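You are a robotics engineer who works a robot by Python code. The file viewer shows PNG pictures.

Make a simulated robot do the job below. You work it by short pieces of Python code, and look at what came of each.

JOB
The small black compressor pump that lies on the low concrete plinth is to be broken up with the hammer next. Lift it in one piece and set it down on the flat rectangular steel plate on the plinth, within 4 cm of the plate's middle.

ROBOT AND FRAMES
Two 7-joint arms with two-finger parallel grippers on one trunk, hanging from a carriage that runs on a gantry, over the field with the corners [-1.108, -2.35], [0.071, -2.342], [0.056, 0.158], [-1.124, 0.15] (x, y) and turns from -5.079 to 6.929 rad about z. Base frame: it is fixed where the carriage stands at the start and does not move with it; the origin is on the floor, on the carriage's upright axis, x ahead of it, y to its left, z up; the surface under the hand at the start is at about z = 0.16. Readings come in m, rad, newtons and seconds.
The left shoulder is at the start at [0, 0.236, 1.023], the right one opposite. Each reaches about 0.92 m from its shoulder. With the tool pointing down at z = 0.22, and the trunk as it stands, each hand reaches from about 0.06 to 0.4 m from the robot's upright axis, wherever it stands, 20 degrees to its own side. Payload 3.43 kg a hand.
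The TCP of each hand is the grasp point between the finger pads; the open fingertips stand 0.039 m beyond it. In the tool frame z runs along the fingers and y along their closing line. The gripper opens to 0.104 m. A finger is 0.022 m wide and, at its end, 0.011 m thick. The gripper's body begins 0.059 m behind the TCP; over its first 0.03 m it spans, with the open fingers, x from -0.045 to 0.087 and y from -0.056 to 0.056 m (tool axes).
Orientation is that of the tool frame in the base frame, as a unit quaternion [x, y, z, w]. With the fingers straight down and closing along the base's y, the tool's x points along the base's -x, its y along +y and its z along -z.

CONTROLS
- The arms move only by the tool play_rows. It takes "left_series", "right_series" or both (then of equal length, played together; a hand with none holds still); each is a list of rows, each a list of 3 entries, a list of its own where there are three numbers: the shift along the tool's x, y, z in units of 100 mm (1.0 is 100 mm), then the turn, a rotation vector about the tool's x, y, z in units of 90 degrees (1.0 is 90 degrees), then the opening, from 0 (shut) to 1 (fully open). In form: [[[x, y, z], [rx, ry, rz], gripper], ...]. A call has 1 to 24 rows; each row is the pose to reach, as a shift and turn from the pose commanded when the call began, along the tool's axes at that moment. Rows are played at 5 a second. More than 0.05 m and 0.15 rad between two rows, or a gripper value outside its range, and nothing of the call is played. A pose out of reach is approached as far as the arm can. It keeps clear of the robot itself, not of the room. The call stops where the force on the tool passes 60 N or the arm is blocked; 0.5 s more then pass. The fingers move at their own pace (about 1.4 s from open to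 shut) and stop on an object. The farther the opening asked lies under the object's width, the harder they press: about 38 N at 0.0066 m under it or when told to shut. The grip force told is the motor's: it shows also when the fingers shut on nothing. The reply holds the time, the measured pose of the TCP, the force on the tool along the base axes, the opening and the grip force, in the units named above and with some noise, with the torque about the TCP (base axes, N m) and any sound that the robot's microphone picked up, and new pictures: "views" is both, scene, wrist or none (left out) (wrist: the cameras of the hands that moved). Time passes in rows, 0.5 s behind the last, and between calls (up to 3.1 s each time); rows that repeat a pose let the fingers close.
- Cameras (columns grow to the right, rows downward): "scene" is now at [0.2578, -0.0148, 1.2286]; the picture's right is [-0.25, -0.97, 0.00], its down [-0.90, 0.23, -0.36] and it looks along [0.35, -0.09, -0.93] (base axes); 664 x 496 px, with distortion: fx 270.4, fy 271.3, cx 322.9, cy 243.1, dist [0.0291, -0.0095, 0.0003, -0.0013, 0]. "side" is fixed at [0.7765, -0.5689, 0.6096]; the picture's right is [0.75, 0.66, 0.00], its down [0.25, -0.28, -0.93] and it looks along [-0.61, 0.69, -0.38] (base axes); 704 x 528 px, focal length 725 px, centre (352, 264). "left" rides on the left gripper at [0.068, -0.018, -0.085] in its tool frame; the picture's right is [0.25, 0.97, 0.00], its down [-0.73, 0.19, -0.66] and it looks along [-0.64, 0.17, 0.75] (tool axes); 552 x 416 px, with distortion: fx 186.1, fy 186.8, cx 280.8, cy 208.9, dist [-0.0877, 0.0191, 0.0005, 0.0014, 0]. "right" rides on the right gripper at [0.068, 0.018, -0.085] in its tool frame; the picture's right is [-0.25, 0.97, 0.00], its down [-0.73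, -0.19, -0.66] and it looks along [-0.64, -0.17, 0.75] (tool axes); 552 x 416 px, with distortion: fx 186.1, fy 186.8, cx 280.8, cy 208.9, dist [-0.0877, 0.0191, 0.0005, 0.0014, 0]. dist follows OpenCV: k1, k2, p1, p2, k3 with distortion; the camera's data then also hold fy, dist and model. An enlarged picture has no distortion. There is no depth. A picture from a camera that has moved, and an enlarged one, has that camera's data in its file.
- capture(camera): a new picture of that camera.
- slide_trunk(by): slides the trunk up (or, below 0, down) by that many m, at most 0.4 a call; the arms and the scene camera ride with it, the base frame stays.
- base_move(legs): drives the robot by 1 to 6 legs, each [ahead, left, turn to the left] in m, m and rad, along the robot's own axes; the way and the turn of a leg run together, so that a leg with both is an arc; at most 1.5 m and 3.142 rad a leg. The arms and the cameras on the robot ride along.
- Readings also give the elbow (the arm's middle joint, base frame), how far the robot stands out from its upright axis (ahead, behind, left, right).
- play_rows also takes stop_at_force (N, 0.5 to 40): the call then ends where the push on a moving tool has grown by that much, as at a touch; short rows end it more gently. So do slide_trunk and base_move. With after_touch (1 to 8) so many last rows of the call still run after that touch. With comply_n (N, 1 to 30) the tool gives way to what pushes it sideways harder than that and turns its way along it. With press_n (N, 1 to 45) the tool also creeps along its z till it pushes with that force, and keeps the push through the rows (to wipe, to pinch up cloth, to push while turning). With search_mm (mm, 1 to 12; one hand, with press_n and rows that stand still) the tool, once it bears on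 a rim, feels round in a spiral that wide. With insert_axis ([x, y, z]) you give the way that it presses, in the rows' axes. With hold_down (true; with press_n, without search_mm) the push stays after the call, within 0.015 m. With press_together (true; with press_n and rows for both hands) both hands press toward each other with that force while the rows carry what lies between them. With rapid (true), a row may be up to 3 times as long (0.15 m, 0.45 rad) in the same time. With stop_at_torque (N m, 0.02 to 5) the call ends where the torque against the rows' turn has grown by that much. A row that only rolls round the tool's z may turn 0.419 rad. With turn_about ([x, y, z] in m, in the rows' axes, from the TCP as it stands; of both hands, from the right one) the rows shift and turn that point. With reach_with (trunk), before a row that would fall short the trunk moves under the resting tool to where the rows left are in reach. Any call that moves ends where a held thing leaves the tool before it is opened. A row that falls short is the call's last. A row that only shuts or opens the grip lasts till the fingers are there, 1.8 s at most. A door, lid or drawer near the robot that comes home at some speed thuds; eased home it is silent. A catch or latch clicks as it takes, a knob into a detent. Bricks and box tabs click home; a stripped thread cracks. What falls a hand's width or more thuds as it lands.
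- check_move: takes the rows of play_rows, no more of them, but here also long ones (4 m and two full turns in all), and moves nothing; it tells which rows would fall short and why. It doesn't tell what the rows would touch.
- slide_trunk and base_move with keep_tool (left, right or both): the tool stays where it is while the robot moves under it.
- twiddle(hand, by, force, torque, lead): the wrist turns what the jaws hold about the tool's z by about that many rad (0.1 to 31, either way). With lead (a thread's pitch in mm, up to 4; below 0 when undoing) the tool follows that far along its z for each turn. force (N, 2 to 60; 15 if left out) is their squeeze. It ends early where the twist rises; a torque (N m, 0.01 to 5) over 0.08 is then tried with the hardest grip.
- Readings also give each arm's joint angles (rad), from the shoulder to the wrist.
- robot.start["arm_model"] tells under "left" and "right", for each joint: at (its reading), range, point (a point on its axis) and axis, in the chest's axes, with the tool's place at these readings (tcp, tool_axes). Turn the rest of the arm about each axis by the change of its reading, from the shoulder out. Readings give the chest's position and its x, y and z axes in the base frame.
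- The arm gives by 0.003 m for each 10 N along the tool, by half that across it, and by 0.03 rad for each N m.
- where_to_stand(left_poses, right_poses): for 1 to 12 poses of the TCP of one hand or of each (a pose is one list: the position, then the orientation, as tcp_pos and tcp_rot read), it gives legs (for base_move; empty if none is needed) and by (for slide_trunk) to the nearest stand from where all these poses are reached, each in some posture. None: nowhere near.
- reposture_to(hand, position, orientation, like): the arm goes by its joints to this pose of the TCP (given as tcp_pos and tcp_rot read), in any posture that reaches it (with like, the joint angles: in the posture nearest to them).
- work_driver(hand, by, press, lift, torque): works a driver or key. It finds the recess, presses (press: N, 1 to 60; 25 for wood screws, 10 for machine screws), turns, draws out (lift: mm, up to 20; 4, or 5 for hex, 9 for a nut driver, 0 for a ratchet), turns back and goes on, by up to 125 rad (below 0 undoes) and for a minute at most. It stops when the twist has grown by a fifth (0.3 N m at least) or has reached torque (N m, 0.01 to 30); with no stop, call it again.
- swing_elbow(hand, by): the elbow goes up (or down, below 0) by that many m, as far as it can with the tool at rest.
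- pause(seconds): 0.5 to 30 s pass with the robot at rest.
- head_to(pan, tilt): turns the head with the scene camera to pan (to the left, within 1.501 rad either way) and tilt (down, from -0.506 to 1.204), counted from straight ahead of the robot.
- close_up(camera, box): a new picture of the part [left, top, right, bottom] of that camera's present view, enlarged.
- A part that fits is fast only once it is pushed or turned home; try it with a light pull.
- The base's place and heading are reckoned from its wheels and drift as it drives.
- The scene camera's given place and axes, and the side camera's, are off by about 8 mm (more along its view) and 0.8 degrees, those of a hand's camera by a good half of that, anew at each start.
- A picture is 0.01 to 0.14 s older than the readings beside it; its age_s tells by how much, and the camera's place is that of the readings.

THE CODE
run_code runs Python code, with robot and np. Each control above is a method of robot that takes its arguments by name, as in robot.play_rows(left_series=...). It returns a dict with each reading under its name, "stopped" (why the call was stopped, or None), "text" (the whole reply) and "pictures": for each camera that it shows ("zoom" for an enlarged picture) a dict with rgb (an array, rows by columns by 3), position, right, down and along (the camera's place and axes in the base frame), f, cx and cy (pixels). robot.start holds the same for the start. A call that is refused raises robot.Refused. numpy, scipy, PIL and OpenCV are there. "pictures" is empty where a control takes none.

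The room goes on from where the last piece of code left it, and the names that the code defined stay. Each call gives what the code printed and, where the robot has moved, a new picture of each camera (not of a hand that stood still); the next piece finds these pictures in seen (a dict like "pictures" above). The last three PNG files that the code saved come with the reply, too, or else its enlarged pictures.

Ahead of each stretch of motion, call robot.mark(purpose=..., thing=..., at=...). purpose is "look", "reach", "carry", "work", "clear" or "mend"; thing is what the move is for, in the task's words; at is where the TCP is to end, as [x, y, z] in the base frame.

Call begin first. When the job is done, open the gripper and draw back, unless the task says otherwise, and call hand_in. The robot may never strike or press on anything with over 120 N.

Request:
begin()

```text
The code runs in /workdir/runs/start0.
time_s: 0.0
left_tcp_pos: [0.3834, 0.1233, 0.4391]
left_tcp_rot: [0.0, 1.0, 0.0, -0.001]
left_force: [0.4, -0.2, 0.8]
left_wrist_torque: [0.01, -0.02, 0.0]
left_opening: 0.1039
left_finger_force: 0.1
left_joint angles: [-0.286, -0.162, 0.251, 1.44, 0.588, -1.854, 0.874]
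left_elbow: [0.0254, 0.2286, 0.7073]
right_tcp_pos: [0.3662, -0.1676, 0.374]
right_tcp_rot: [0.0, 1.0, 0.0, 0.0]
right_force: [0.2, 0.3, 0.1]
right_wrist_torque: [-0.01, 0.01, -0.02]
right_opening: 0.104
right_finger_force: 0.0
right_joint angles: [-0.187, -0.106, 0.047, 1.433, 0.494, -1.644, 0.679]
right_elbow: [0.0116, -0.2322, 0.6971]
trunk travel left (down, up): [-0.037, 0.603]
robot x, y, heading: [-0.0021, -0.0026, 0.001]
stands out: [0.447, 0.097, 0.324, 0.319]
chest position: [0.0004, -0.0, 1.024]
chest axes: [[1.0, 0.0, 0.0], [0.0, 1.0, 0.0], [0.0, 0.0, 1.0]]
head pan, tilt: [-0.251, 1.201]
at 0 s; pictures: scene, right, left, side
```

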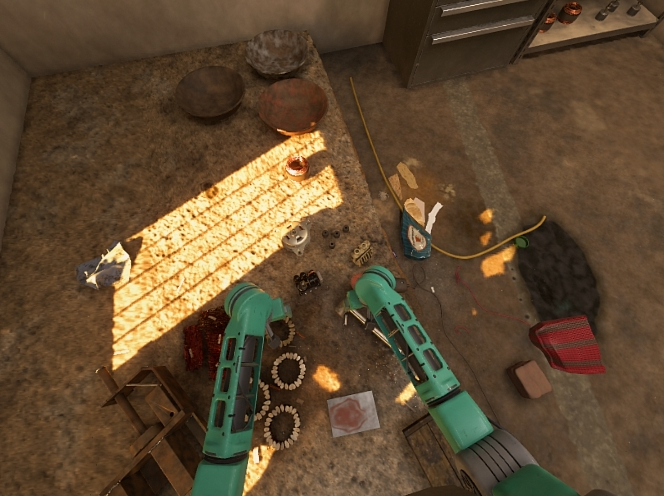

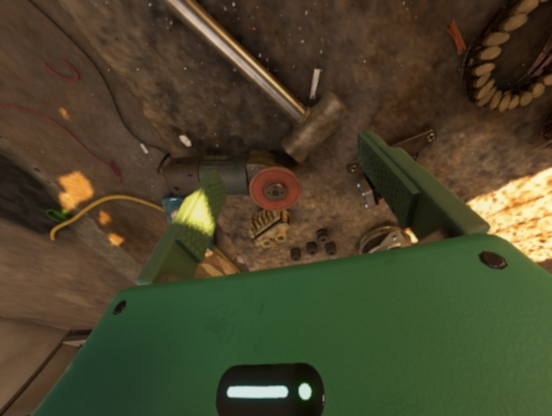

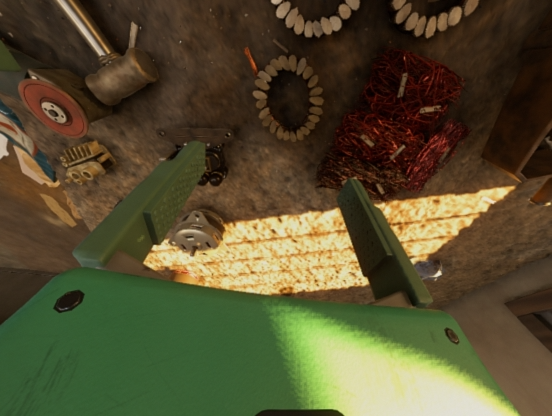

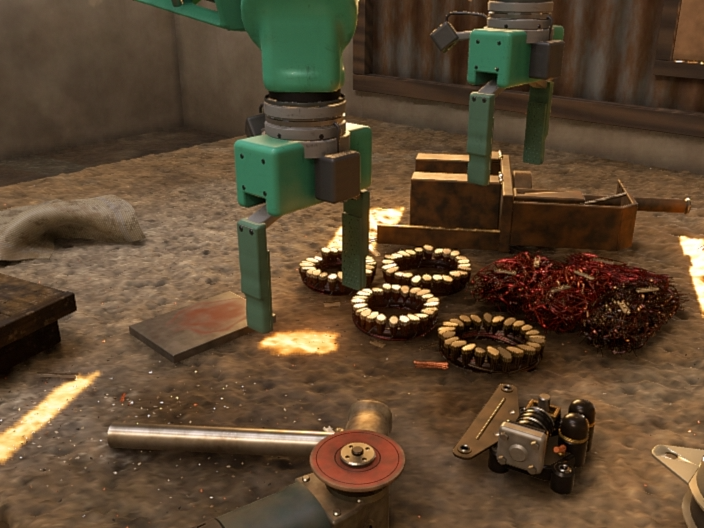

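```python
import numpy as np, cv2
from PIL import Image
print(robot.start.keys())
for k,v in robot.start['pictures'].items():
    print(k,{a:b for a,b in v.items() if a!='rgb'})
z1=robot.close_up(camera='scene',box=[270,245,350,305])
z2=robot.close_up(camera='side',box=[435,365,615,500])
z3=robot.close_up(camera='scene',box=[305,380,401,452])
for z in (z1,z2,z3):
    print({a:b for a,b in z['pictures']['zoom'].items() if a!='rgb'}, z['pictures']['zoom']['rgb'].shape)
```

```text
dict_keys(['stopped', 'text', 'time_s', 'left_tcp_pos', 'left_tcp_rot', 'left_force', 'left_wrist_torque', 'left_opening', 'left_finger_force', 'left_joint angles', 'left_elbow', 'right_tcp_pos', 'right_tcp_rot', 'right_force', 'right_wrist_torque', 'right_opening', 'right_finger_force', 'right_joint angles', 'right_elbow', 'trunk travel left (down, up)', 'robot x, y, heading', 'stands out', 'chest position', 'chest axes', 'head pan, tilt', 'pictures', 'arm_model'])
scene {'position': array([ 0.2578, -0.0148,  1.2286]), 'right': array([-0.2494, -0.9684,  0.    ]), 'down': array([-0.9026,  0.2325, -0.3624]), 'along': array([ 0.3509, -0.0904, -0.932 ]), 'f': 270.4, 'cx': 322.9, 'cy': 243.1, 'fy': 271.3, 'dist': array([ 0.0291, -0.0095,  0.0003, -0.0013,  0.    ]), 'model': 'radial', 'age_s': 0.034}
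right {'position': array([ 0.2987, -0.1485,  0.4591]), 'right': array([2.521e-01, 9.677e-01, 5.000e-04]), 'down': array([ 0.7296, -0.1904,  0.6568]), 'along': array([ 0.6357, -0.1652, -0.754 ]), 'f': 186.1, 'cx': 280.8, 'cy': 208.9, 'fy': 186.8, 'dist': array([-0.0877,  0.0191,  0.0005,  0.0014,  0.    ]), 'model': 'radial', 'age_s': 0.053}
left {'position': array([0.3157, 0.105 , 0.5235]), 'right': array([-2.551e-01,  9.669e-01, -3.000e-04]), 'down': array([0.7288, 0.1925, 0.6571]), 'along': array([ 0.6355,  0.1674, -0.7538]), 'f': 186.1, 'cx': 280.8, 'cy': 208.9, 'fy': 186.8, 'dist': array([-0.0877,  0.0191,  0.0005,  0.0014,  0.    ]), 'model': 'radial', 'age_s': 0.025}
side {'position': array([ 0.7765, -0.5689,  0.6096]), 'right': array([0.748 , 0.6638, 0.    ]), 'down': array([ 0.2511, -0.283 , -0.9257]), 'along': array([-0.6144,  0.6924, -0.3783]), 'f': 725.3, 'cx': 352.0, 'cy': 264.0, 'age_s': 0.022}
{'position': array([ 0.2578, -0.0148,  1.2286]), 'right': array([-0.2494, -0.9684,  0.    ]), 'down': array([-0.9026,  0.2325, -0.3624]), 'along': array([ 0.3509, -0.0904, -0.932 ]), 'f': 2246.6, 'cx': 438.9, 'cy': -14.7, 'age_s': 0.034} (498, 664, 3)
{'position': array([ 0.7765, -0.5689,  0.6096]), 'right': array([0.748 , 0.6638, 0.    ]), 'down': array([ 0.2511, -0.283 , -0.9257]), 'along': array([-0.6144,  0.6924, -0.3783]), 'f': 2836.9, 'cx': -324.6, 'cy': -395.0, 'age_s': 0.022} (528, 704, 3)
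{'position': array([ 0.2578, -0.0148,  1.2286]), 'right': array([-0.2494, -0.9684,  0.    ]), 'down': array([-0.9026,  0.2325, -0.3624]), 'along': array([ 0.3509, -0.0904, -0.932 ]), 'f': 1885.0, 'cx': 123.3, 'cy': -938.1, 'age_s': 0.034} (498, 664, 3)
at 0 s; pictures: 002_zoom.png, 003_zoom.png, 004_zoom.png
```

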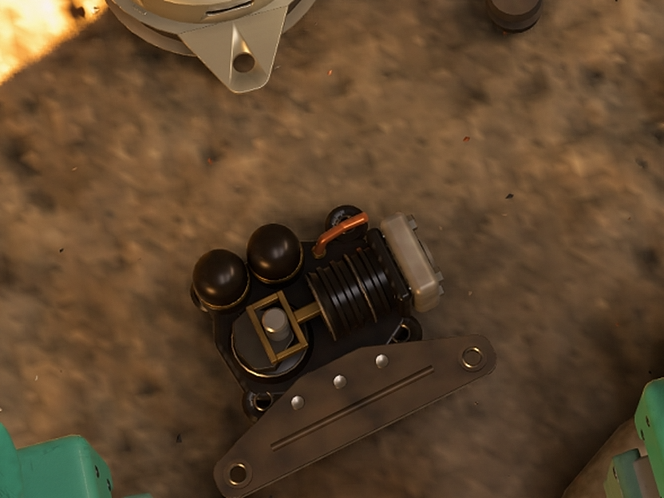

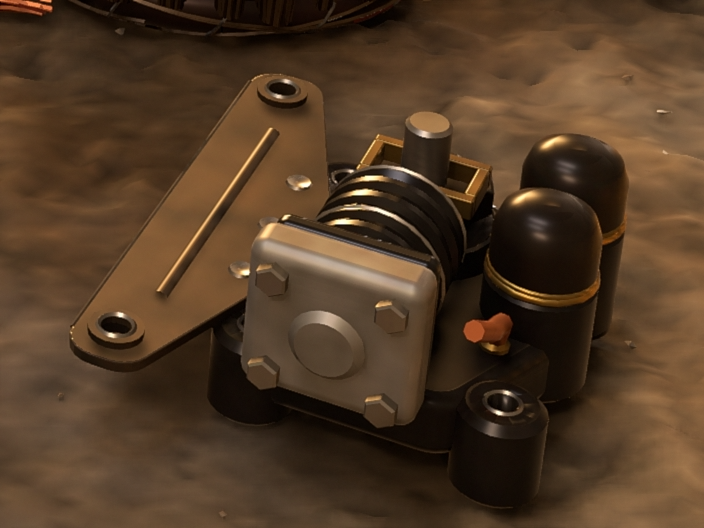

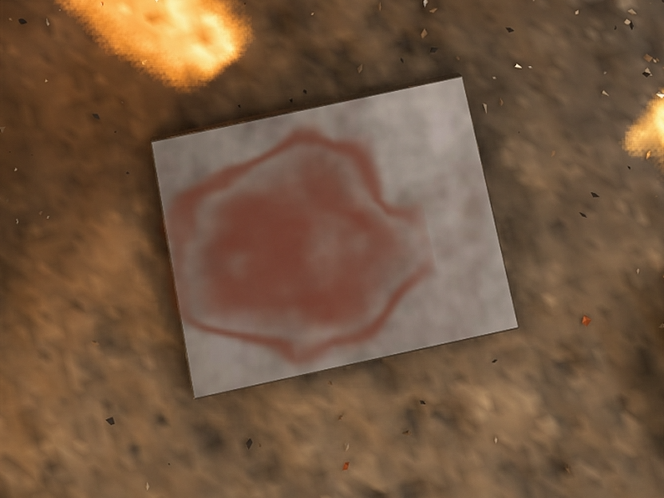

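```python
def ray(c,u,v):
    if 'dist' in c and c.get('dist') is not None:
        K=np.array([[c['f'],0,c['cx']],[0,c.get('fy',c['f']),c['cy']],[0,0,1]])
        x,y=cv2.undistortPointsIter(np.array([[[u,v]]],float),K,np.array(c['dist']),None,None,(3,100,1e-9))[0,0]
    else:
        x=(u-c['cx'])/c['f']; y=(v-c['cy'])/c.get('fy',c['f'])
    d=c['along']+x*c['right']+y*c['down']
    return np.array(c['position']),d/np.linalg.norm(d)
def tri(*rs):
    A=np.zeros((3,3));b=np.zeros(3)
    for o,d in rs:
        M=np.eye(3)-np.outer(d,d);A+=M;b+=M@o
    p=np.linalg.solve(A,b)
    return p,[float(np.linalg.norm(np.cross(p-o,d))) for o,d in rs]
def onz(c,u,v,z):
    o,d=ray(c,u,v);return o+d*(z-o[2])/d[2]
def proj(c,p):
    q=np.array(p)-c['position'];x=q@c['right']/(q@c['along']);y=q@c['down']/(q@c['along'])
    if c.get('dist') is not None:
        k1,k2,p1,p2,k3=c['dist'];r=x*x+y*y;s=1+k1*r+k2*r*r+k3*r**3
        x,y=x*s+2*p1*x*y+p2*(r+2*x*x),y*s+p1*(r+2*y*y)+2*p2*x*y
    return np.array([c['cx']+c['f']*x,c['cy']+c.get('fy',c['f'])*y])
np.set_printoptions(precision=4,suppress=True)
Z1,Z2,Z3=[z['pictures']['zoom'] for z in (z1,z2,z3)]
for n,a,b in [('holeR',(472,357),(116,324)),('holeL',(237,474),(282,88)),('pin',(275,321),(428,124)),('tube',(365,217),(475,331)),('dome1',(274,247),(547,196)),('dome2',(219,273),(574,141))]:
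    print(n,*tri(ray(Z1,*a),ray(Z2,*b)))
z4=robot.close_up(camera='side',box=[110,270,290,380]);Z4=z4['pictures']['zoom']
z5=robot.close_up(camera='left',box=[145,115,255,197]);Z5=z5['pictures']['zoom']
z6=robot.close_up(camera='right',box=[335,115,455,215]);Z6=z6['pictures']['zoom']
for uv in [(152,143),(462,77),(518,326),(195,397)]: print(onz(Z3,*uv,0.17))
```

```text
holeR [ 0.4723 -0.0791  0.1894] [0.00873947614784585, 0.008739476147845808]
holeL [0.4477 0.0389 0.1901] [0.00948361248765942, 0.009483612487659474]
pin [0.506  0.0055 0.2191] [0.009602971762661424, 0.009602971762661386]
tube [ 0.5469 -0.0465  0.2057] [0.009474074652482666, 0.009474074652482532]
dome1 [ 0.5411 -0.0018  0.2171] [0.010062243168380055, 0.010062243168380237]
dome2 [0.5353 0.0254 0.2169] [0.009913669167439632, 0.009913669167439418]
[0.0994 0.0114 0.17  ]
[ 0.0888 -0.1455  0.17  ]
[-0.0184 -0.1385  0.17  ]
[-0.0075  0.0185  0.17  ]
at 0 s; pictures: 005_zoom.png, 006_zoom.png, 007_zoom.png
```

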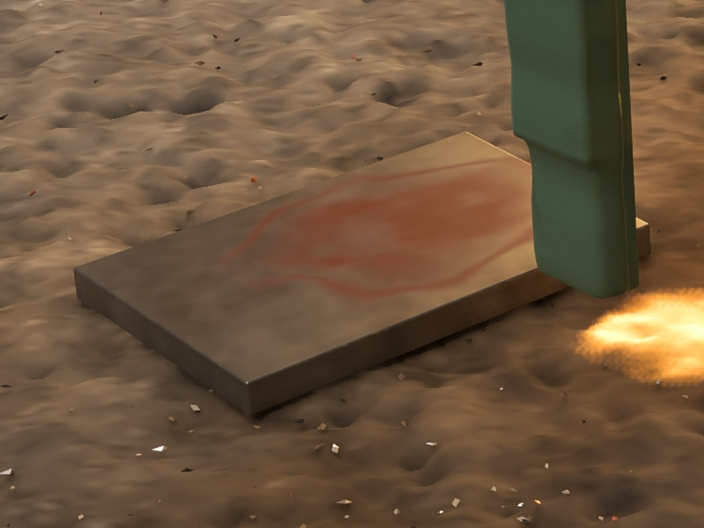

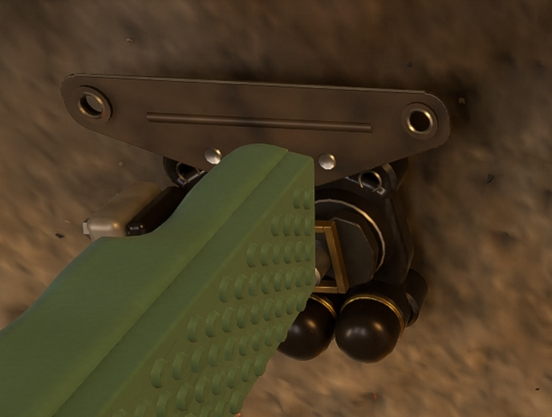

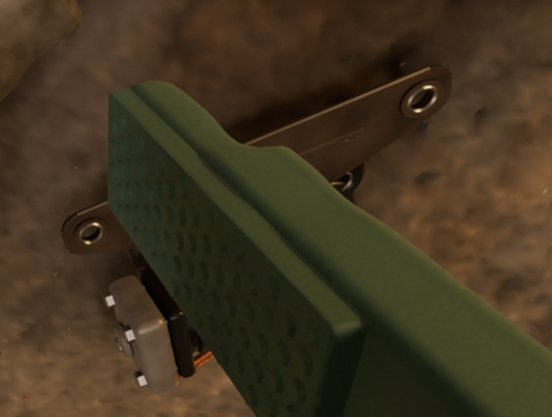

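```python
for n,a,b in [('holeR',(91,102),(90,232)),('holeL',(420,120),(422,98))]:
    print(n,*tri(ray(Z5,*a),ray(Z6,*b)))
def cu(cam,box):
    return robot.close_up(camera=cam,box=box)['pictures']['zoom']
Z7=cu('side',[215,190,415,340])
Z8=cu('side',[280,380,460,515])
Z9=cu('right',[230,50,390,270])
Z10=cu('left',[0,10,280,210])
Z11=cu('side',[440,70,600,190])
def sv(n,*ims):
    h=max(i.shape[0] for i in ims)
    Image.fromarray(np.hstack([np.pad(i,((0,h-i.shape[0]),(0,0),(0,0))) for i in ims])).save(n)
sv('a.png',Z7['rgb'],Z11['rgb']);sv('b.png',Z8['rgb']);sv('c.png',Z9['rgb'],Z10['rgb'])
print(Z9['rgb'].shape,Z10['rgb'].shape)
```

```text
holeR [ 0.469  -0.073   0.1974] [0.0035021867893139515, 0.0035021867893140733]
holeL [0.4452 0.0435 0.1957] [0.003792459515430804, 0.003792459515430868]
(417, 552, 3) (417, 552, 3)
at 0 s; pictures: a.png, b.png, c.png
```

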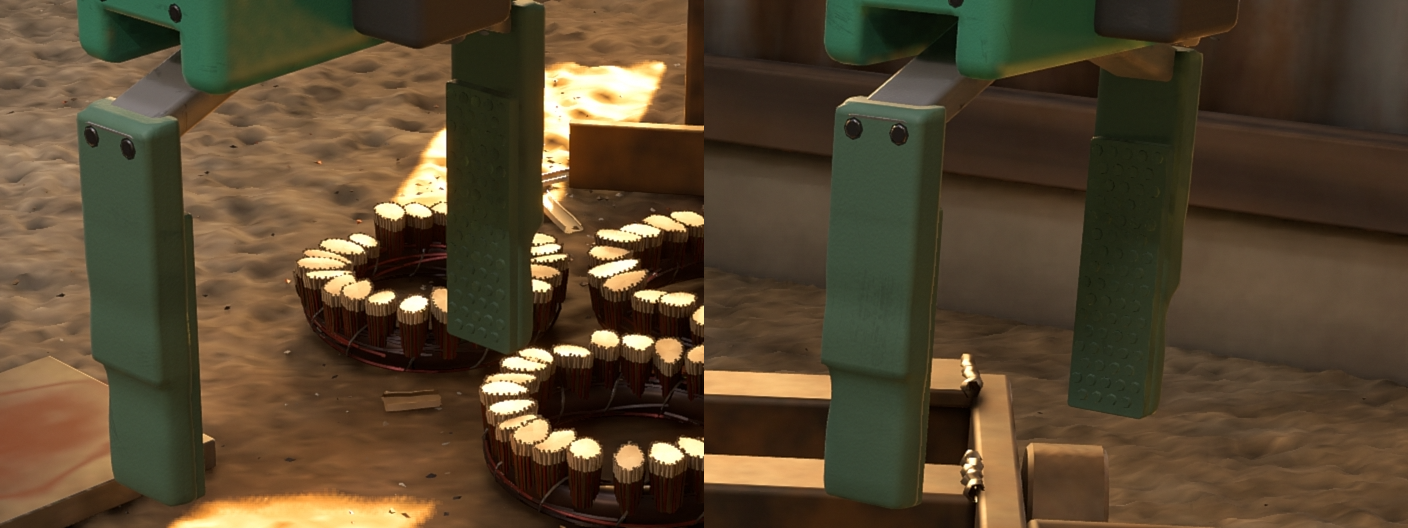

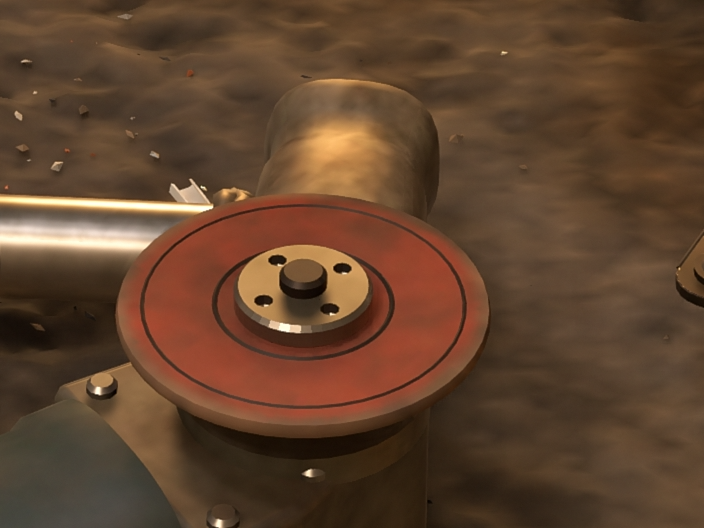

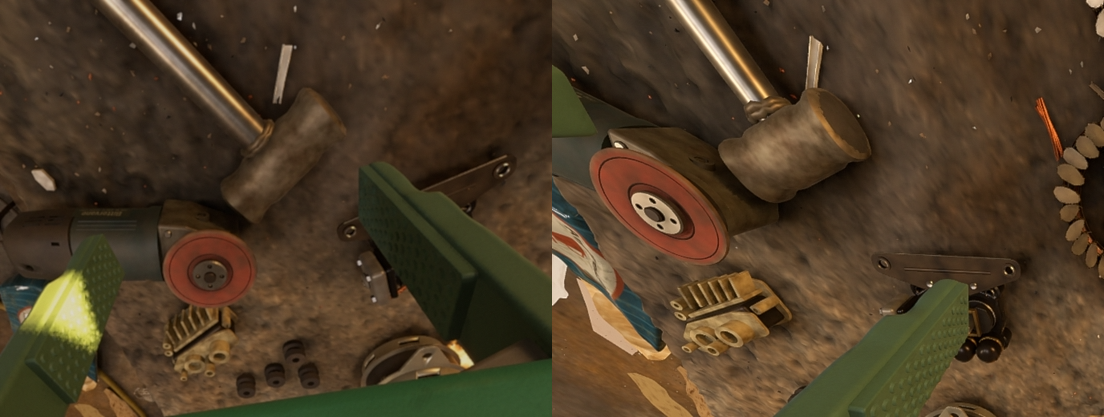

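```python
from scipy.optimize import least_squares
from scipy.spatial.transform import Rotation as R
for P,c in [((0.3662,-0.1156,0.335),Z7),((0.3834,0.1753,0.4001),Z11)]:
    print([proj(c,np.array(P)+[d,0,0]) for d in (-0.011,0,0.011)])
obs={
'holeR':[('scene',Z1,(472,357)),('side',Z2,(116,324)),('left',Z5,(91,102)),('right',Z6,(90,232))],
'holeL':[('scene',Z1,(237,474)),('side',Z2,(282,88)),('left',Z5,(420,120)),('right',Z6,(422,98))],
'pin':[('scene',Z1,(275,321)),('side',Z2,(428,124))],
'tube':[('scene',Z1,(365,217)),('side',Z2,(475,331))],
'rivR':[('scene',Z1,(382,361)),('side',Z2,(240,269)),('left',Z5,(213,156))],
'rivL':[('scene',Z1,(297,402)),('side',Z2,(299,182)),('left',Z5,(327,162))],
'p1':[('scene',Z3,(152,143)),('side',Z4,(650,223))],
'p2':[('scene',Z3,(462,77)),('side',Z4,(247,382))],
'p3':[('scene',Z3,(518,326)),('side',Z4,(74,268))],
'p4':[('scene',Z3,(195,397)),('side',Z4,(466,131))],
'hub':[('side',Z8,(303,272)),('right',Z9,(209,277)),('left',Z10,(654-552,214))],
}
known=[((0.3662,-0.1156,0.335),'side',Z7,(476,343)),((0.3834,0.1753,0.4001),'side',Z11,(398,411))]
cams=['scene','side','left','right']
def corr(c,x):
    r=R.from_rotvec(x[3:6]);d=dict(c);d['position']=c['position']+x[:3]
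    for k in('right','down','along'):d[k]=r.apply(c[k])
    return d
def bundle():
    names=list(obs)
    x0=np.r_[np.zeros(24),np.concatenate([tri(*[ray(c,*uv) for _,c,uv in obs[n]])[0] for n in names])]
    def f(x):
        e=[]
        for i,k in enumerate(cams):
            s=1 if i<2 else .55
            e+=list(x[6*i:6*i+3]/(.006*s))+list(x[6*i+3:6*i+6]/(np.radians(.55)*s))
        def one(P,k,c,uv,sg):
            i=cams.index(k);return list((proj(corr(c,x[6*i:6*i+6]),P)-uv)/c['f']/sg)
        for j,n in enumerate(names):
            for k,c,uv in obs[n]: e+=one(x[24+3*j:27+3*j],k,c,uv,.001 if k in cams[:2] else .0025)
        for P,k,c,uv in known:e+=one(np.array(P),k,c,uv,.0025)
        return np.array(e)
    s=least_squares(f,x0);x=s.x
    cov=np.linalg.inv(s.jac.T@s.jac);sd=np.sqrt(np.diag(cov))
    print(s.cost)
    for i,k in enumerate(cams):print(k,x[6*i:6*i+3],np.degrees(x[6*i+3:6*i+6]))
    for j,n in enumerate(names):print(n,x[24+3*j:27+3*j],sd[24+3*j:27+3*j])
    return {k:x[6*i:6*i+6] for i,k in enumerate(cams)},{n:x[24+3*j:27+3*j] for j,n in enumerate(names)}
CX,PT=bundle()
```

```text
[array([428.4945, 336.4436]), array([459.3152, 347.7381]), array([490.7641, 359.2628])]
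[array([338.8371, 406.2236]), array([376.115 , 413.1509]), array([414.0005, 420.1912])]
5.470284444354415
scene [0.0025 0.0033 0.0056] [ 0.3656 -0.3187  0.0059]
side [-0.0041  0.0028 -0.0035] [ 0.0581 -0.0079  0.2781]
left [-0.0011  0.0014 -0.0022] [0.1164 0.0897 0.0355]
right [ 0.0024 -0.0037  0.0017] [-0.0595 -0.1321 -0.2039]
holeR [ 0.4742 -0.0749  0.1896] [0.0019 0.0021 0.0021]
holeL [0.4491 0.0442 0.1896] [0.0018 0.0023 0.0022]
pin [0.5078 0.0107 0.2192] [0.0019 0.0024 0.0022]
tube [ 0.5489 -0.0414  0.2061] [0.0019 0.0025 0.0024]
rivR [ 0.4839 -0.0334  0.1881] [0.0019 0.0022 0.0022]
rivL [0.4751 0.0097 0.1882] [0.0019 0.0023 0.0022]
p1 [0.1078 0.0218 0.1729] [0.0028 0.0029 0.0035]
p2 [ 0.0969 -0.1359  0.1722] [0.003  0.0028 0.0036]
p3 [-0.0103 -0.1288  0.1723] [0.0036 0.0031 0.0043]
p4 [0.0007 0.0287 0.173 ] [0.0034 0.0033 0.0042]
hub [ 0.4516 -0.2009  0.2459] [0.002  0.0021 0.002 ]
at 0 s; pictures: none, as the robot has not moved
```

```python
S=corr(Z1,CX['scene']);D=corr(Z2,CX['side'])
U=PT['holeL']-PT['holeR'];U[2]=0;U/=np.linalg.norm(U);V=np.array([U[1],-U[0],0]);O=(PT['holeL']+PT['holeR'])/2;O[2]=0
print(U,V,O,np.degrees(np.arctan2(V[1],V[0])))
def pf(p):return np.array([(p-O)@U,(p-O)@V,p[2]])
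for n in PT:print(n,pf(PT[n]))
for n,a,b in [('dome1',(274,247),(547,196)),('dome2',(219,273),(574,141)),('footFR',(345,222),(503,402)),('boltF',(413,222),(392,316)),('boltB',(440,277),(270,279))]:
    p,e=tri(ray(S,*a),ray(D,*b));print(n,pf(p),e)
print('foot bottom',pf(onz(D,495,490,0.16)))
# top view grids
def ortho(c,z,sc=5000):
    us=np.arange(0.08,-0.08,-1/sc);vs=np.arange(0.11,-0.03,-1/sc)
    uu,vv=np.meshgrid(us,vs);P=O+uu[...,None]*U+vv[...,None]*V+[0,0,z]
    q=P-c['position'];w=q@c['along']
    im=cv2.remap(c['rgb'],(c['cx']+c['f']*(q@c['right'])/w).astype('f4'),(c['cy']+c['f']*(q@c['down'])/w).astype('f4'),cv2.INTER_CUBIC)
    im=(255*(im/255.)**.55).astype('u1')
    for t in np.arange(-0.07,0.08,0.01):
        x=int((0.08-t)*sc);cv2.line(im,(x,0),(x,12),(0,255,0));cv2.putText(im,'%d'%round(t*1000),(x-10,26),0,.4,(0,255,0))
        for s in np.arange(-0.02,0.11,0.01):cv2.circle(im,(x,int((0.11-s)*sc)),1,(0,255,0),-1)
    for s in np.arange(-0.02,0.11,0.01):cv2.putText(im,'%d'%round(s*1000),(2,int((0.11-s)*sc)+4),0,.4,(0,255,0))
    return im
sv('a.png',ortho(S,0.195))
sv('b.png',(255*(Z2['rgb']/255.)**.55).astype('u1'),(255*(Z5['rgb']/255.)**.55).astype('u1'))
```

```text
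[-0.2067  0.9784  0.    ] [0.9784 0.2067 0.    ] [ 0.4616 -0.0153  0.    ] 11.92894767689583
holeR [-0.0609 -0.      0.1896]
holeL [ 0.0609 -0.      0.1896]
pin [0.0159 0.0505 0.2192]
tube [-0.0436  0.08    0.2061]
rivR [-0.0223  0.018   0.1881]
rivL [0.0217 0.0184 0.1882]
p1 [ 0.1095 -0.3385  0.1729]
p2 [-0.0426 -0.3818  0.1722]
p3 [-0.0135 -0.4853  0.1723]
p4 [ 0.1383 -0.4419  0.173 ]
hub [-0.1795 -0.0481  0.2459]
dome1 [0.0016 0.0832 0.2173] [0.0007075454777898735, 0.0007075454777897453]
dome2 [0.0296 0.0831 0.2171] [0.0004533763000282395, 0.0004533763000283258]
footFR [-0.036   0.0873  0.184 ] [0.0002916892234542203, 0.0002916892234541826]
boltF [-0.0618  0.065   0.2163] [0.00028743618703807325, 0.00028743618703799866]
boltB [-0.0614  0.0361  0.2157] [0.0004939710149833432, 0.0004939710149833637]
foot bottom [-0.0375  0.0882  0.16  ]
at 0 s; pictures: a.png, b.png
```

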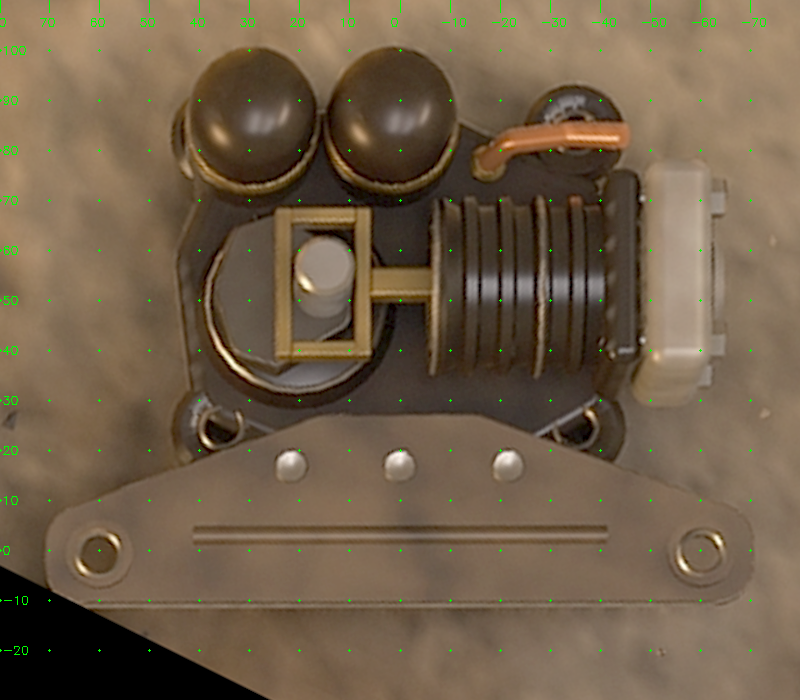

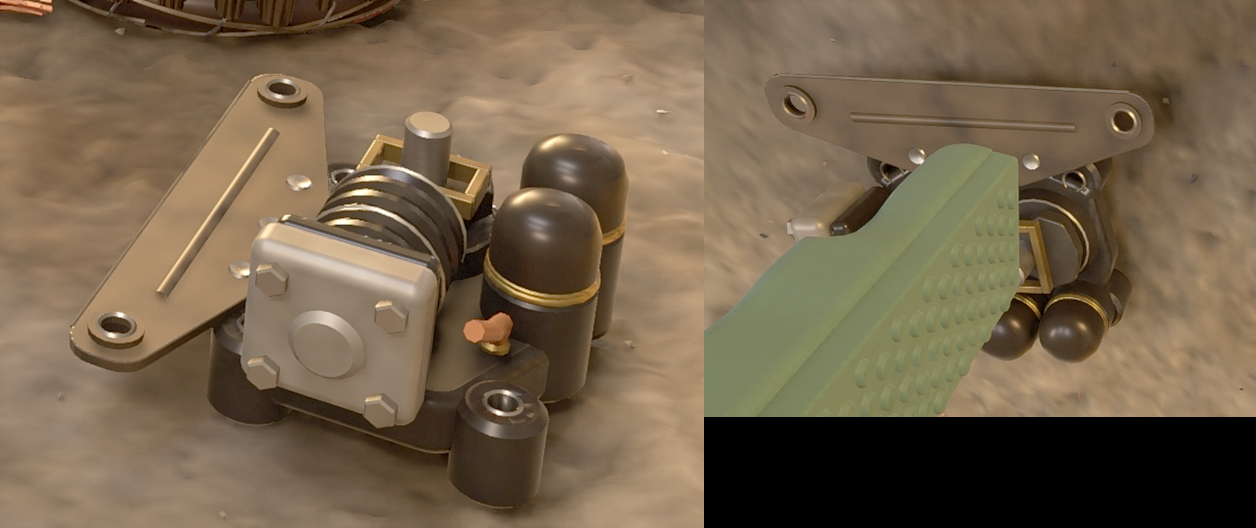

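```python
def Rdown(yaw): return R.from_euler('z',yaw,degrees=True)*R.from_quat([0,1,0,0])
G=O-0.006*U+0.0645*V
PC=np.mean([PT[k] for k in('p1','p2','p3','p4')],0);print(G,PC)
st=robot.start
def row(p0,r0,p,r,g):
    return [list(map(float,r0.inv().apply(np.array(p)-p0)*10)),list(map(float,(r0.inv()*r).as_rotvec()/(np.pi/2))),float(g)]
for h in('right','left'):
  for yaw in(-78,102):
    q=list(Rdown(yaw).as_quat())
    poses=[[G[0],G[1],.25]+q,[G[0],G[1],.33]+q,[PC[0]+.012,PC[1],.26]+q,[PC[0]+.012,PC[1],.35]+q]
    print(h,yaw,robot.where_to_stand(**{h+'_poses':[list(map(float,p)) for p in poses]})['text'])
    p0=np.array(st[h+'_tcp_pos']);r0=R.from_quat(st[h+'_tcp_rot'])
    print(robot.check_move(**{h+'_series':[row(p0,r0,poses[i][:3],Rdown(yaw),1) for i in(1,0,1,3,2)]})['text'])
print(st['arm_model'])
C7=corr(Z7,CX['side'])
def onx(c,u,v,x):
    o,d=ray(c,u,v);return o+d*(x-o[0])/d[0]
print(onx(C7,113,102,.3662-.008),onx(C7,180,47,.3662-.008))
print(onx(C7,182,132,.3662+.008),onx(C7,228,93,.3662+.008))
Z12=cu('side',[225,180,305,240])
```

```text
[ 0.526  -0.0079  0.    ] [ 0.0488 -0.0535  0.1726]
right -78 legs: [[0.0531, 0.0682, 0.0], [0.0, 0.0, 1.047]]
by: 0.0
right hand would fall short: row 1, 2, 3, 4 (row 1: the arm is stretched; short by 0.051 m and 0.297 rad; another posture of the arm reaches the last pose; with reach_with the robot looks for a place from which the rows are in reach)
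right 102 legs: [[0.0531, 0.0682, 0.0], [0.0, 0.0, 1.047]]
by: 0.0
right hand would fall short: row 1, 2, 3, 4 (row 1: the arm is stretched; short by 0.05 m and 0.384 rad; another posture of the arm reaches the last pose; with reach_with the robot looks for a place from which the rows are in reach)
left -78 legs: [[0.054, -0.077, 0.0], [0.0, 0.0, -1.047]]
by: 0.0
left hand would fall short: row 1, 2, 3, 4 (row 1: the arm is stretched; short by 0.049 m and 0.297 rad; another posture of the arm reaches the last pose; with reach_with the robot looks for a place from which the rows are in reach)
left 102 legs: [[0.054, -0.077, 0.0], [0.0, 0.0, -1.047]]
by: 0.0
left hand would fall short: row 1, 2, 3, 4, 5 (row 1: the arm is stretched; short by 0.049 m and 0.384 rad; another posture of the arm reaches the last pose; with reach_with the robot looks for a place from which the rows are in reach)
{'left': {'at': [-0.28693, -0.16232, 0.25115, 1.44077, 0.58748, -1.85302, 0.87424], 'range': [[-1.8675, 1.8675], [-1.15192, 2.16421], [-0.45379, 1.65806], [0.03491, 2.56563], [-2.86234, 2.86234], [-2.86234, 2.86234], [-3.00197, 3.00197]], 'point': [[0.0, 0.2359, 0.1028], [0.0, 0.2359, 0.0], [-0.0251, 0.2433, -0.1596], [0.0245, 0.2287, -0.3173], [0.1385, 0.195, -0.3598], [0.3839, 0.1226, -0.3703], [0.3839, 0.1226, -0.4403]], 'axis': [[0.0, 0.0, 1.0], [-0.2831, -0.9591, 0.0], [-0.2831, -0.9591, 0.0], [-0.2831, -0.9591, 0.0], [-0.9583, 0.2828, 0.0413], [-0.6643, -0.5554, 0.5001], [-0.0001, 0.0001, 1.0]], 'slides': [False, False, False, False, False, False, False], 'tcp': [0.384, 0.1226, -0.5848], 'tool_axes': [[-1.0, 0.0001, -0.0001], [0.0001, 1.0, -0.0001], [0.0001, -0.0001, -1.0]]}, 'right': {'at': [-0.18605, -0.10629, 0.04765, 1.43326, 0.49358, -1.64445, 0.67946], 'range': [[-1.8675, 1.8675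], [-1.15192, 2.16421], [-0.45379, 1.65806], [0.03491, 2.56563], [-2.86234, 2.86234], [-2.86234, 2.86234], [-3.00197, 3.00197]], 'point': [[0.0, -0.2359, 0.1028], [0.0, -0.2359, 0.0], [-0.0168, -0.2391, -0.1608], [0.0107, -0.2339, -0.3244], [0.1196, -0.2134, -0.3847], [0.3665, -0.1669, -0.4346], [0.3665, -0.167, -0.5046]], 'axis': [[0.0, 0.0, -1.0], [0.1849, -0.9828, 0.0], [0.1849, -0.9828, 0.0], [0.1849, -0.9828, 0.0], [0.9639, 0.1814, -0.1948], [0.5446, -0.6735, -0.4998], [0.0003, -0.0003, -1.0]], 'slides': [False, False, False, False, False, False, False], 'tcp': [0.3666, -0.167, -0.649], 'tool_axes': [[-1.0, -0.0005, -0.0003], [-0.0005, 1.0, -0.0003], [0.0003, -0.0003, -1.0]]}}
[ 0.3582 -0.2247  0.4271] [ 0.3582 -0.2047  0.435 ]
[ 0.3742 -0.2192  0.4225] [ 0.3742 -0.2053  0.4279]
at 0 s; pictures: scene, side, 021_zoom.png
```

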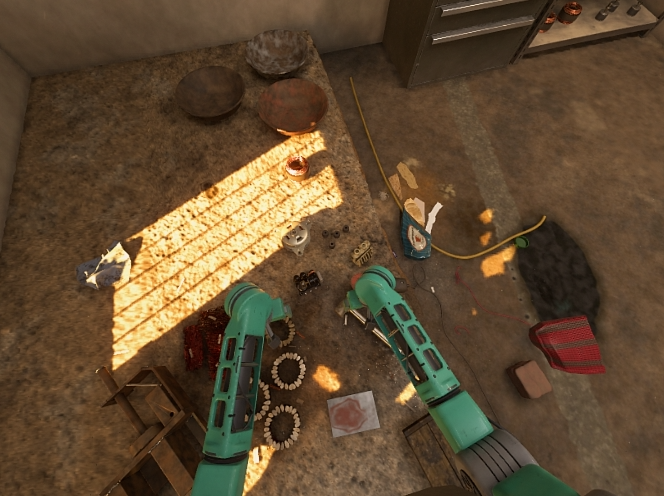

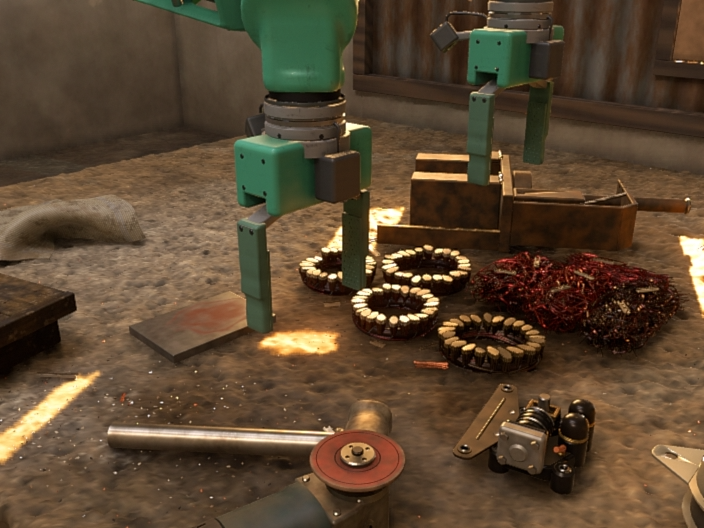

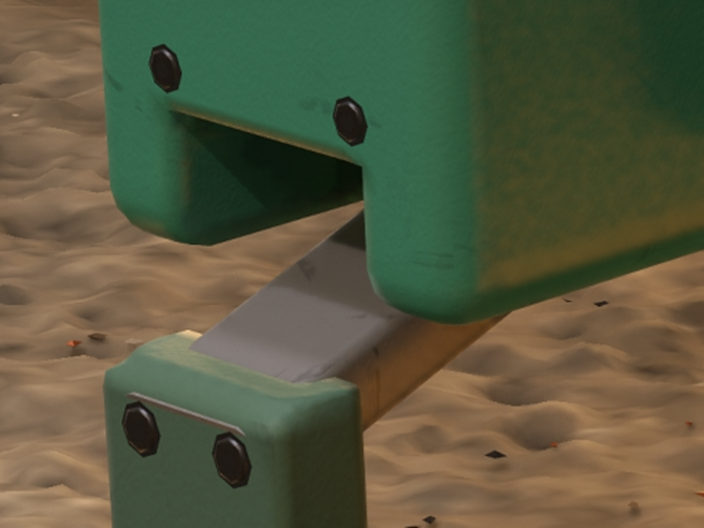

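```python
AM=st['arm_model']
def fk(h,q,full=False):
    m=AM[h];Rm=np.eye(3);t=np.zeros(3);pts=[]
    for i in range(7):
        a=np.array(m['axis'][i]);a/=np.linalg.norm(a);p=np.array(m['point'][i]);pts.append(Rm@p+t)
        r=cv2.Rodrigues(a*(q[i]-m['at'][i]))[0]
        t=t+Rm@(p-r@p);Rm=Rm@r
    P=Rm@np.array(m['tcp'])+t;T=Rm@np.array(m['tool_axes']).T
    return (P,T,pts) if full else (P,T)
def ik(h,p,r,q0,base,cz=1.024):
    B=R.from_euler('z',base[2]);pl=B.inv().apply(np.array(p)-[base[0],base[1],cz]);rl=(B.inv()*r).as_matrix()
    lo,hi=np.array(AM[h]['range']).T
    def f(q):
        P,T=fk(h,q);return np.r_[P-pl,.3*R.from_matrix(T@rl.T).as_rotvec(),.003*(q-q0)]
    s=least_squares(f,np.clip(q0,lo+.031,hi-.031),bounds=(lo+.03,hi-.03))
    return s.x,np.linalg.norm(s.fun[:6])
for h,sg in(('right',1),('left',-1)):
  for by,th in[(0.1,0),(0.1,20),(0.1,30),(0.07,45),(0.07,60),(0,30),(0,45)]:
    base=(0.05,by*sg,np.radians(th*sg));q=np.array(AM[h]['at']);yaw=-78 if h=='left' else 102
    out=[]
    q,e=ik(h,[G[0],G[1],.33],Rdown(yaw/2),q,base,1.0)
    q,e=ik(h,[G[0],G[1],.23],Rdown(yaw),q,base,1.0);qg=q;eg=e
    for t in np.linspace(0,1,8):
        p=G*(1-t)+t*(PC+[.012,0,0]);p[2]=.33
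        q,e=ik(h,p,Rdown(yaw),q,base,1.0);out.append(e)
    p[2]=.24;q,e=ik(h,p,Rdown(yaw),q,base,1.0)
    print(h,by,th,'g',qg.round(2),round(eg,3),'path',round(max(out),3),'p',q.round(2),round(e,3))
```

```text
right 0.1 0 g [-0.26  0.71 -0.23  0.33  0.24 -0.9  -1.28] 0.033 path 0.0 p [-1.44 -0.7   0.    1.56  0.27 -1.01 -0.07] 0.0
right 0.1 20 g [ 0.07  0.39 -0.18  0.71  0.29 -1.09 -1.21] 0.0 path 0.014 p [-1.84 -0.62 -0.09  1.6   0.31 -1.04  0.66] 0.014
right 0.1 30 g [ 0.26  0.19 -0.14  0.94  0.32 -1.17 -1.2 ] 0.0 path 0.032 p [-1.84 -0.58 -0.1   1.59  0.36 -1.06  0.82] 0.032
right 0.07 45 g [ 0.51  0.01 -0.12  1.13  0.33 -1.2  -1.17] 0.0 path 0.032 p [-1.84 -0.48 -0.09  1.53  0.38 -1.13  1.11] 0.032
right 0.07 60 g [ 0.9  -0.14 -0.11  1.27  0.33 -1.2  -1.3 ] 0.0 path 0.044 p [-1.84 -0.41 -0.08  1.48  0.42 -1.16  1.37] 0.044
right 0 30 g [ 0.02  0.37 -0.17  0.73  0.3  -1.09 -0.98] 0.0 path 0.0 p [-1.67 -0.43 -0.06  1.48  0.32 -1.16  0.73] 0.0
right 0 45 g [ 0.31  0.1  -0.13  1.04  0.33 -1.19 -0.98] 0.0 path 0.0 p [-1.73 -0.4  -0.07  1.47  0.32 -1.17  1.05] 0.0
left 0.1 0 g [-0.29  0.72 -0.23  0.33  0.24 -0.9  -0.83] 0.036 path 0.0 p [-1.51 -0.47  0.05  1.4   0.32 -1.16  0.47] 0.0
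left 0.1 20 g [ 0.03  0.39 -0.13  0.65  0.29 -1.07 -0.76] 0.0 path 0.0 p [-1.6  -0.46  0.03  1.42  0.32 -1.16  0.91] 0.0
left 0.1 30 g [ 0.22  0.17 -0.06  0.88  0.32 -1.16 -0.74] 0.0 path 0.0 p [-1.64 -0.46  0.03  1.42  0.32 -1.16  1.12] 0.0
left 0.07 45 g [ 0.46 -0.02 -0.03  1.06  0.33 -1.19 -0.71] 0.0 path 0.0 p [-1.59 -0.4   0.04  1.36  0.33 -1.19  1.34] 0.0
left 0.07 60 g [ 0.84 -0.18 -0.01  1.21  0.33 -1.19 -0.83] 0.0 path 0.0 p [-1.61 -0.39  0.04  1.36  0.33 -1.19  1.62] 0.0
left 0 30 g [-0.01  0.39 -0.12  0.64  0.29 -1.07 -0.54] 0.0 path 0.0 p [-1.44 -0.22  0.04  1.22  0.34 -1.23  0.94] 0.0
left 0 45 g [ 0.27  0.08 -0.04  0.96  0.32 -1.18 -0.53] 0.0 path 0.0 p [-1.4  -0.25  0.05  1.24  0.34 -1.22  1.16] 0.0
at 0 s; pictures: none, as the robot has not moved
```

```python
robot.mark(purpose='reach',thing='small black compressor pump',at=[float(G[0]),float(G[1]),0.24])
r=robot.base_move(legs=[[0.054,0.0,-0.61]]);print(r['text'])
p0=np.array(r['left_tcp_pos']);r0=R.from_quat(r['left_tcp_rot'])
RG=Rdown(-78.07)
pp=[[G[0],G[1],.30],[G[0],G[1],.232],[G[0],G[1],.33],[.3,-.03,.33],[.061,-.05,.33],[.061,-.05,.24]]
print(robot.check_move(left_series=[row(p0,r0,p,RG,1) for p in pp])['text'])
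```

```text
time_s: 2.2
left_tcp_pos: [0.4332, -0.1389, 0.4381]
left_tcp_rot: [0.304, 0.953, 0.001, 0.0]
left_force: [-1.3, 0.3, -0.3]
left_wrist_torque: [0.03, 0.02, -0.01]
left_opening: 0.1039
left_finger_force: 0.1
left_joint angles: [-0.286, -0.162, 0.251, 1.44, 0.588, -1.854, 0.874]
left_elbow: [0.2007, 0.1575, 0.7047]
right_tcp_pos: [0.2522, -0.3644, 0.3737]
right_tcp_rot: [0.304, 0.953, 0.0, 0.0]
right_force: [0.3, -0.5, -0.7]
right_wrist_torque: [-0.01, 0.0, 0.01]
right_opening: 0.104
right_finger_force: 0.1
right_joint angles: [-0.187, -0.106, 0.047, 1.433, 0.494, -1.644, 0.679]
right_elbow: [-0.0791, -0.2109, 0.7002]
trunk travel left (down, up): [-0.037, 0.603]
robot x, y, heading: [0.0482, -0.0167, -0.616]
stands out: [0.447, 0.098, 0.324, 0.319]
chest position: [0.0499, -0.016, 1.0238]
chest axes: [[0.815, -0.5794, -0.0003], [0.5794, 0.815, 0.0001], [0.0001, -0.0002, 1.0]]
head pan, tilt: [-0.251, 1.201]
every row is in reach
at 2 s; pictures: scene, right, left, side
```

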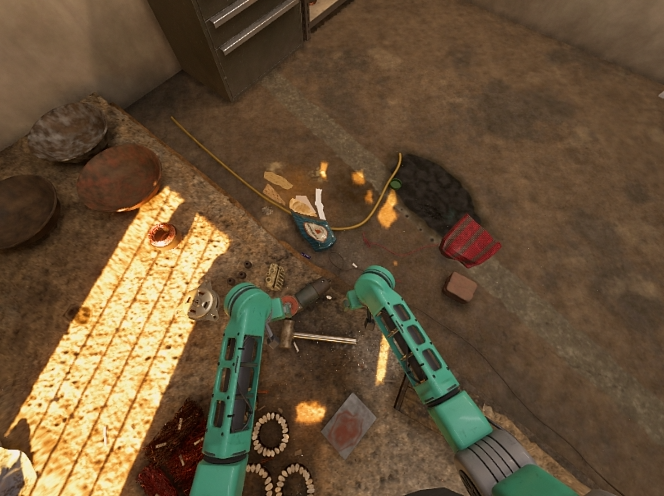

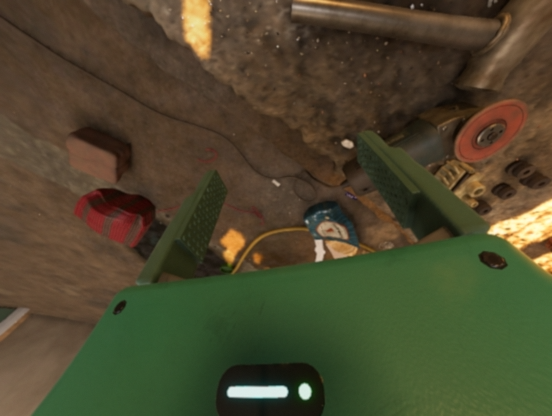

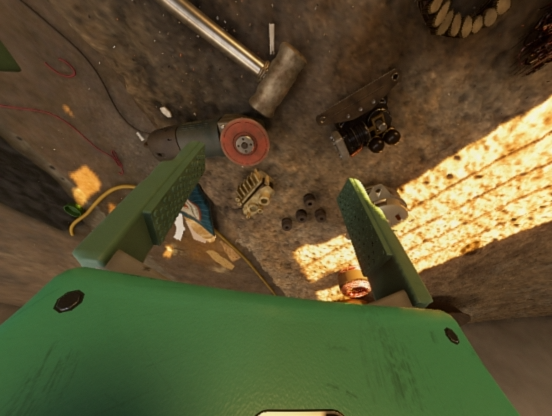

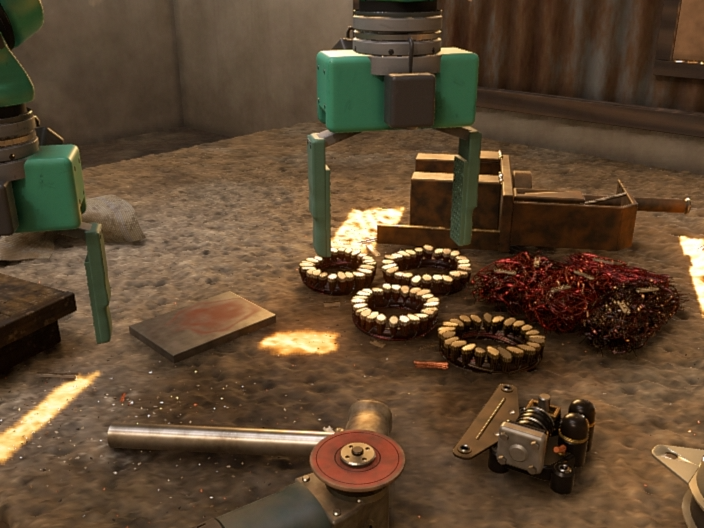

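```python
L0=cu('left',[305,60,425,170]); SO=cu('side',[290,110,490,260]); rO=r
def path(r,pts,rot,g0,g1,n,h='left'):
    """smooth Bezier path from the present pose through control points"""
    p0=np.array(r[h+'_tcp_pos']);r0=R.from_quat(r[h+'_tcp_rot'])
    cp=[p0]+[np.array(p,float) for p in pts];rv=(r0.inv()*rot).as_rotvec();rows=[]
    for i in range(1,n+1):
        t=i/n;s=t*t*(3-2*t);c=cp
        while len(c)>1:c=[a*(1-s)+b*s for a,b in zip(c,c[1:])]
        rows.append(row(p0,r0,c[0],r0*R.from_rotvec(rv*s),g0+(g1-g0)*s))
    return rows
rows=path(r,[[G[0],G[1],.38],[G[0],G[1],.295]],RG,1,.78,12)
r=robot.play_rows(left_series=rows);print(r['text'])
L1=cu('left',[160,70,400,270]);S1=cu('side',[430,300,670,500])
```

```text
time_s: 5.0
left_tcp_pos: [0.5263, -0.0068, 0.2951]
left_tcp_rot: [0.631, 0.776, -0.002, -0.002]
left_force: [-0.7, -0.3, 0.1]
left_wrist_torque: [-0.02, -0.01, -0.03]
left_opening: 0.0816
left_finger_force: 0.0
left_joint angles: [0.126, 0.073, 0.016, 1.04, 0.377, -1.333, -0.497]
left_elbow: [0.2424, 0.1447, 0.7019]
right_tcp_pos: [0.2508, -0.3654, 0.373]
right_tcp_rot: [0.304, 0.953, 0.0, 0.0]
right_force: [-0.3, -0.2, 0.1]
right_wrist_torque: [0.0, 0.0, 0.0]
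right_opening: 0.104
right_finger_force: 0.0
right_joint angles: [-0.187, -0.106, 0.047, 1.433, 0.494, -1.644, 0.679]
right_elbow: [-0.0791, -0.2109, 0.7002]
left joints allow a turn about the tool's z of: [2.443, -3.491]
trunk travel left (down, up): [-0.037, 0.603]
robot x, y, heading: [0.0483, -0.0167, -0.616]
stands out: [0.44, 0.094, 0.341, 0.319]
chest position: [0.0501, -0.0163, 1.0238]
chest axes: [[0.8147, -0.5798, -0.0001], [0.5798, 0.8147, -0.0001], [0.0001, 0.0, 1.0]]
head pan, tilt: [-0.251, 1.201]
at 5 s; pictures: scene, left, side, 027_zoom.png, 029_zoom.png, 030_zoom.png
```

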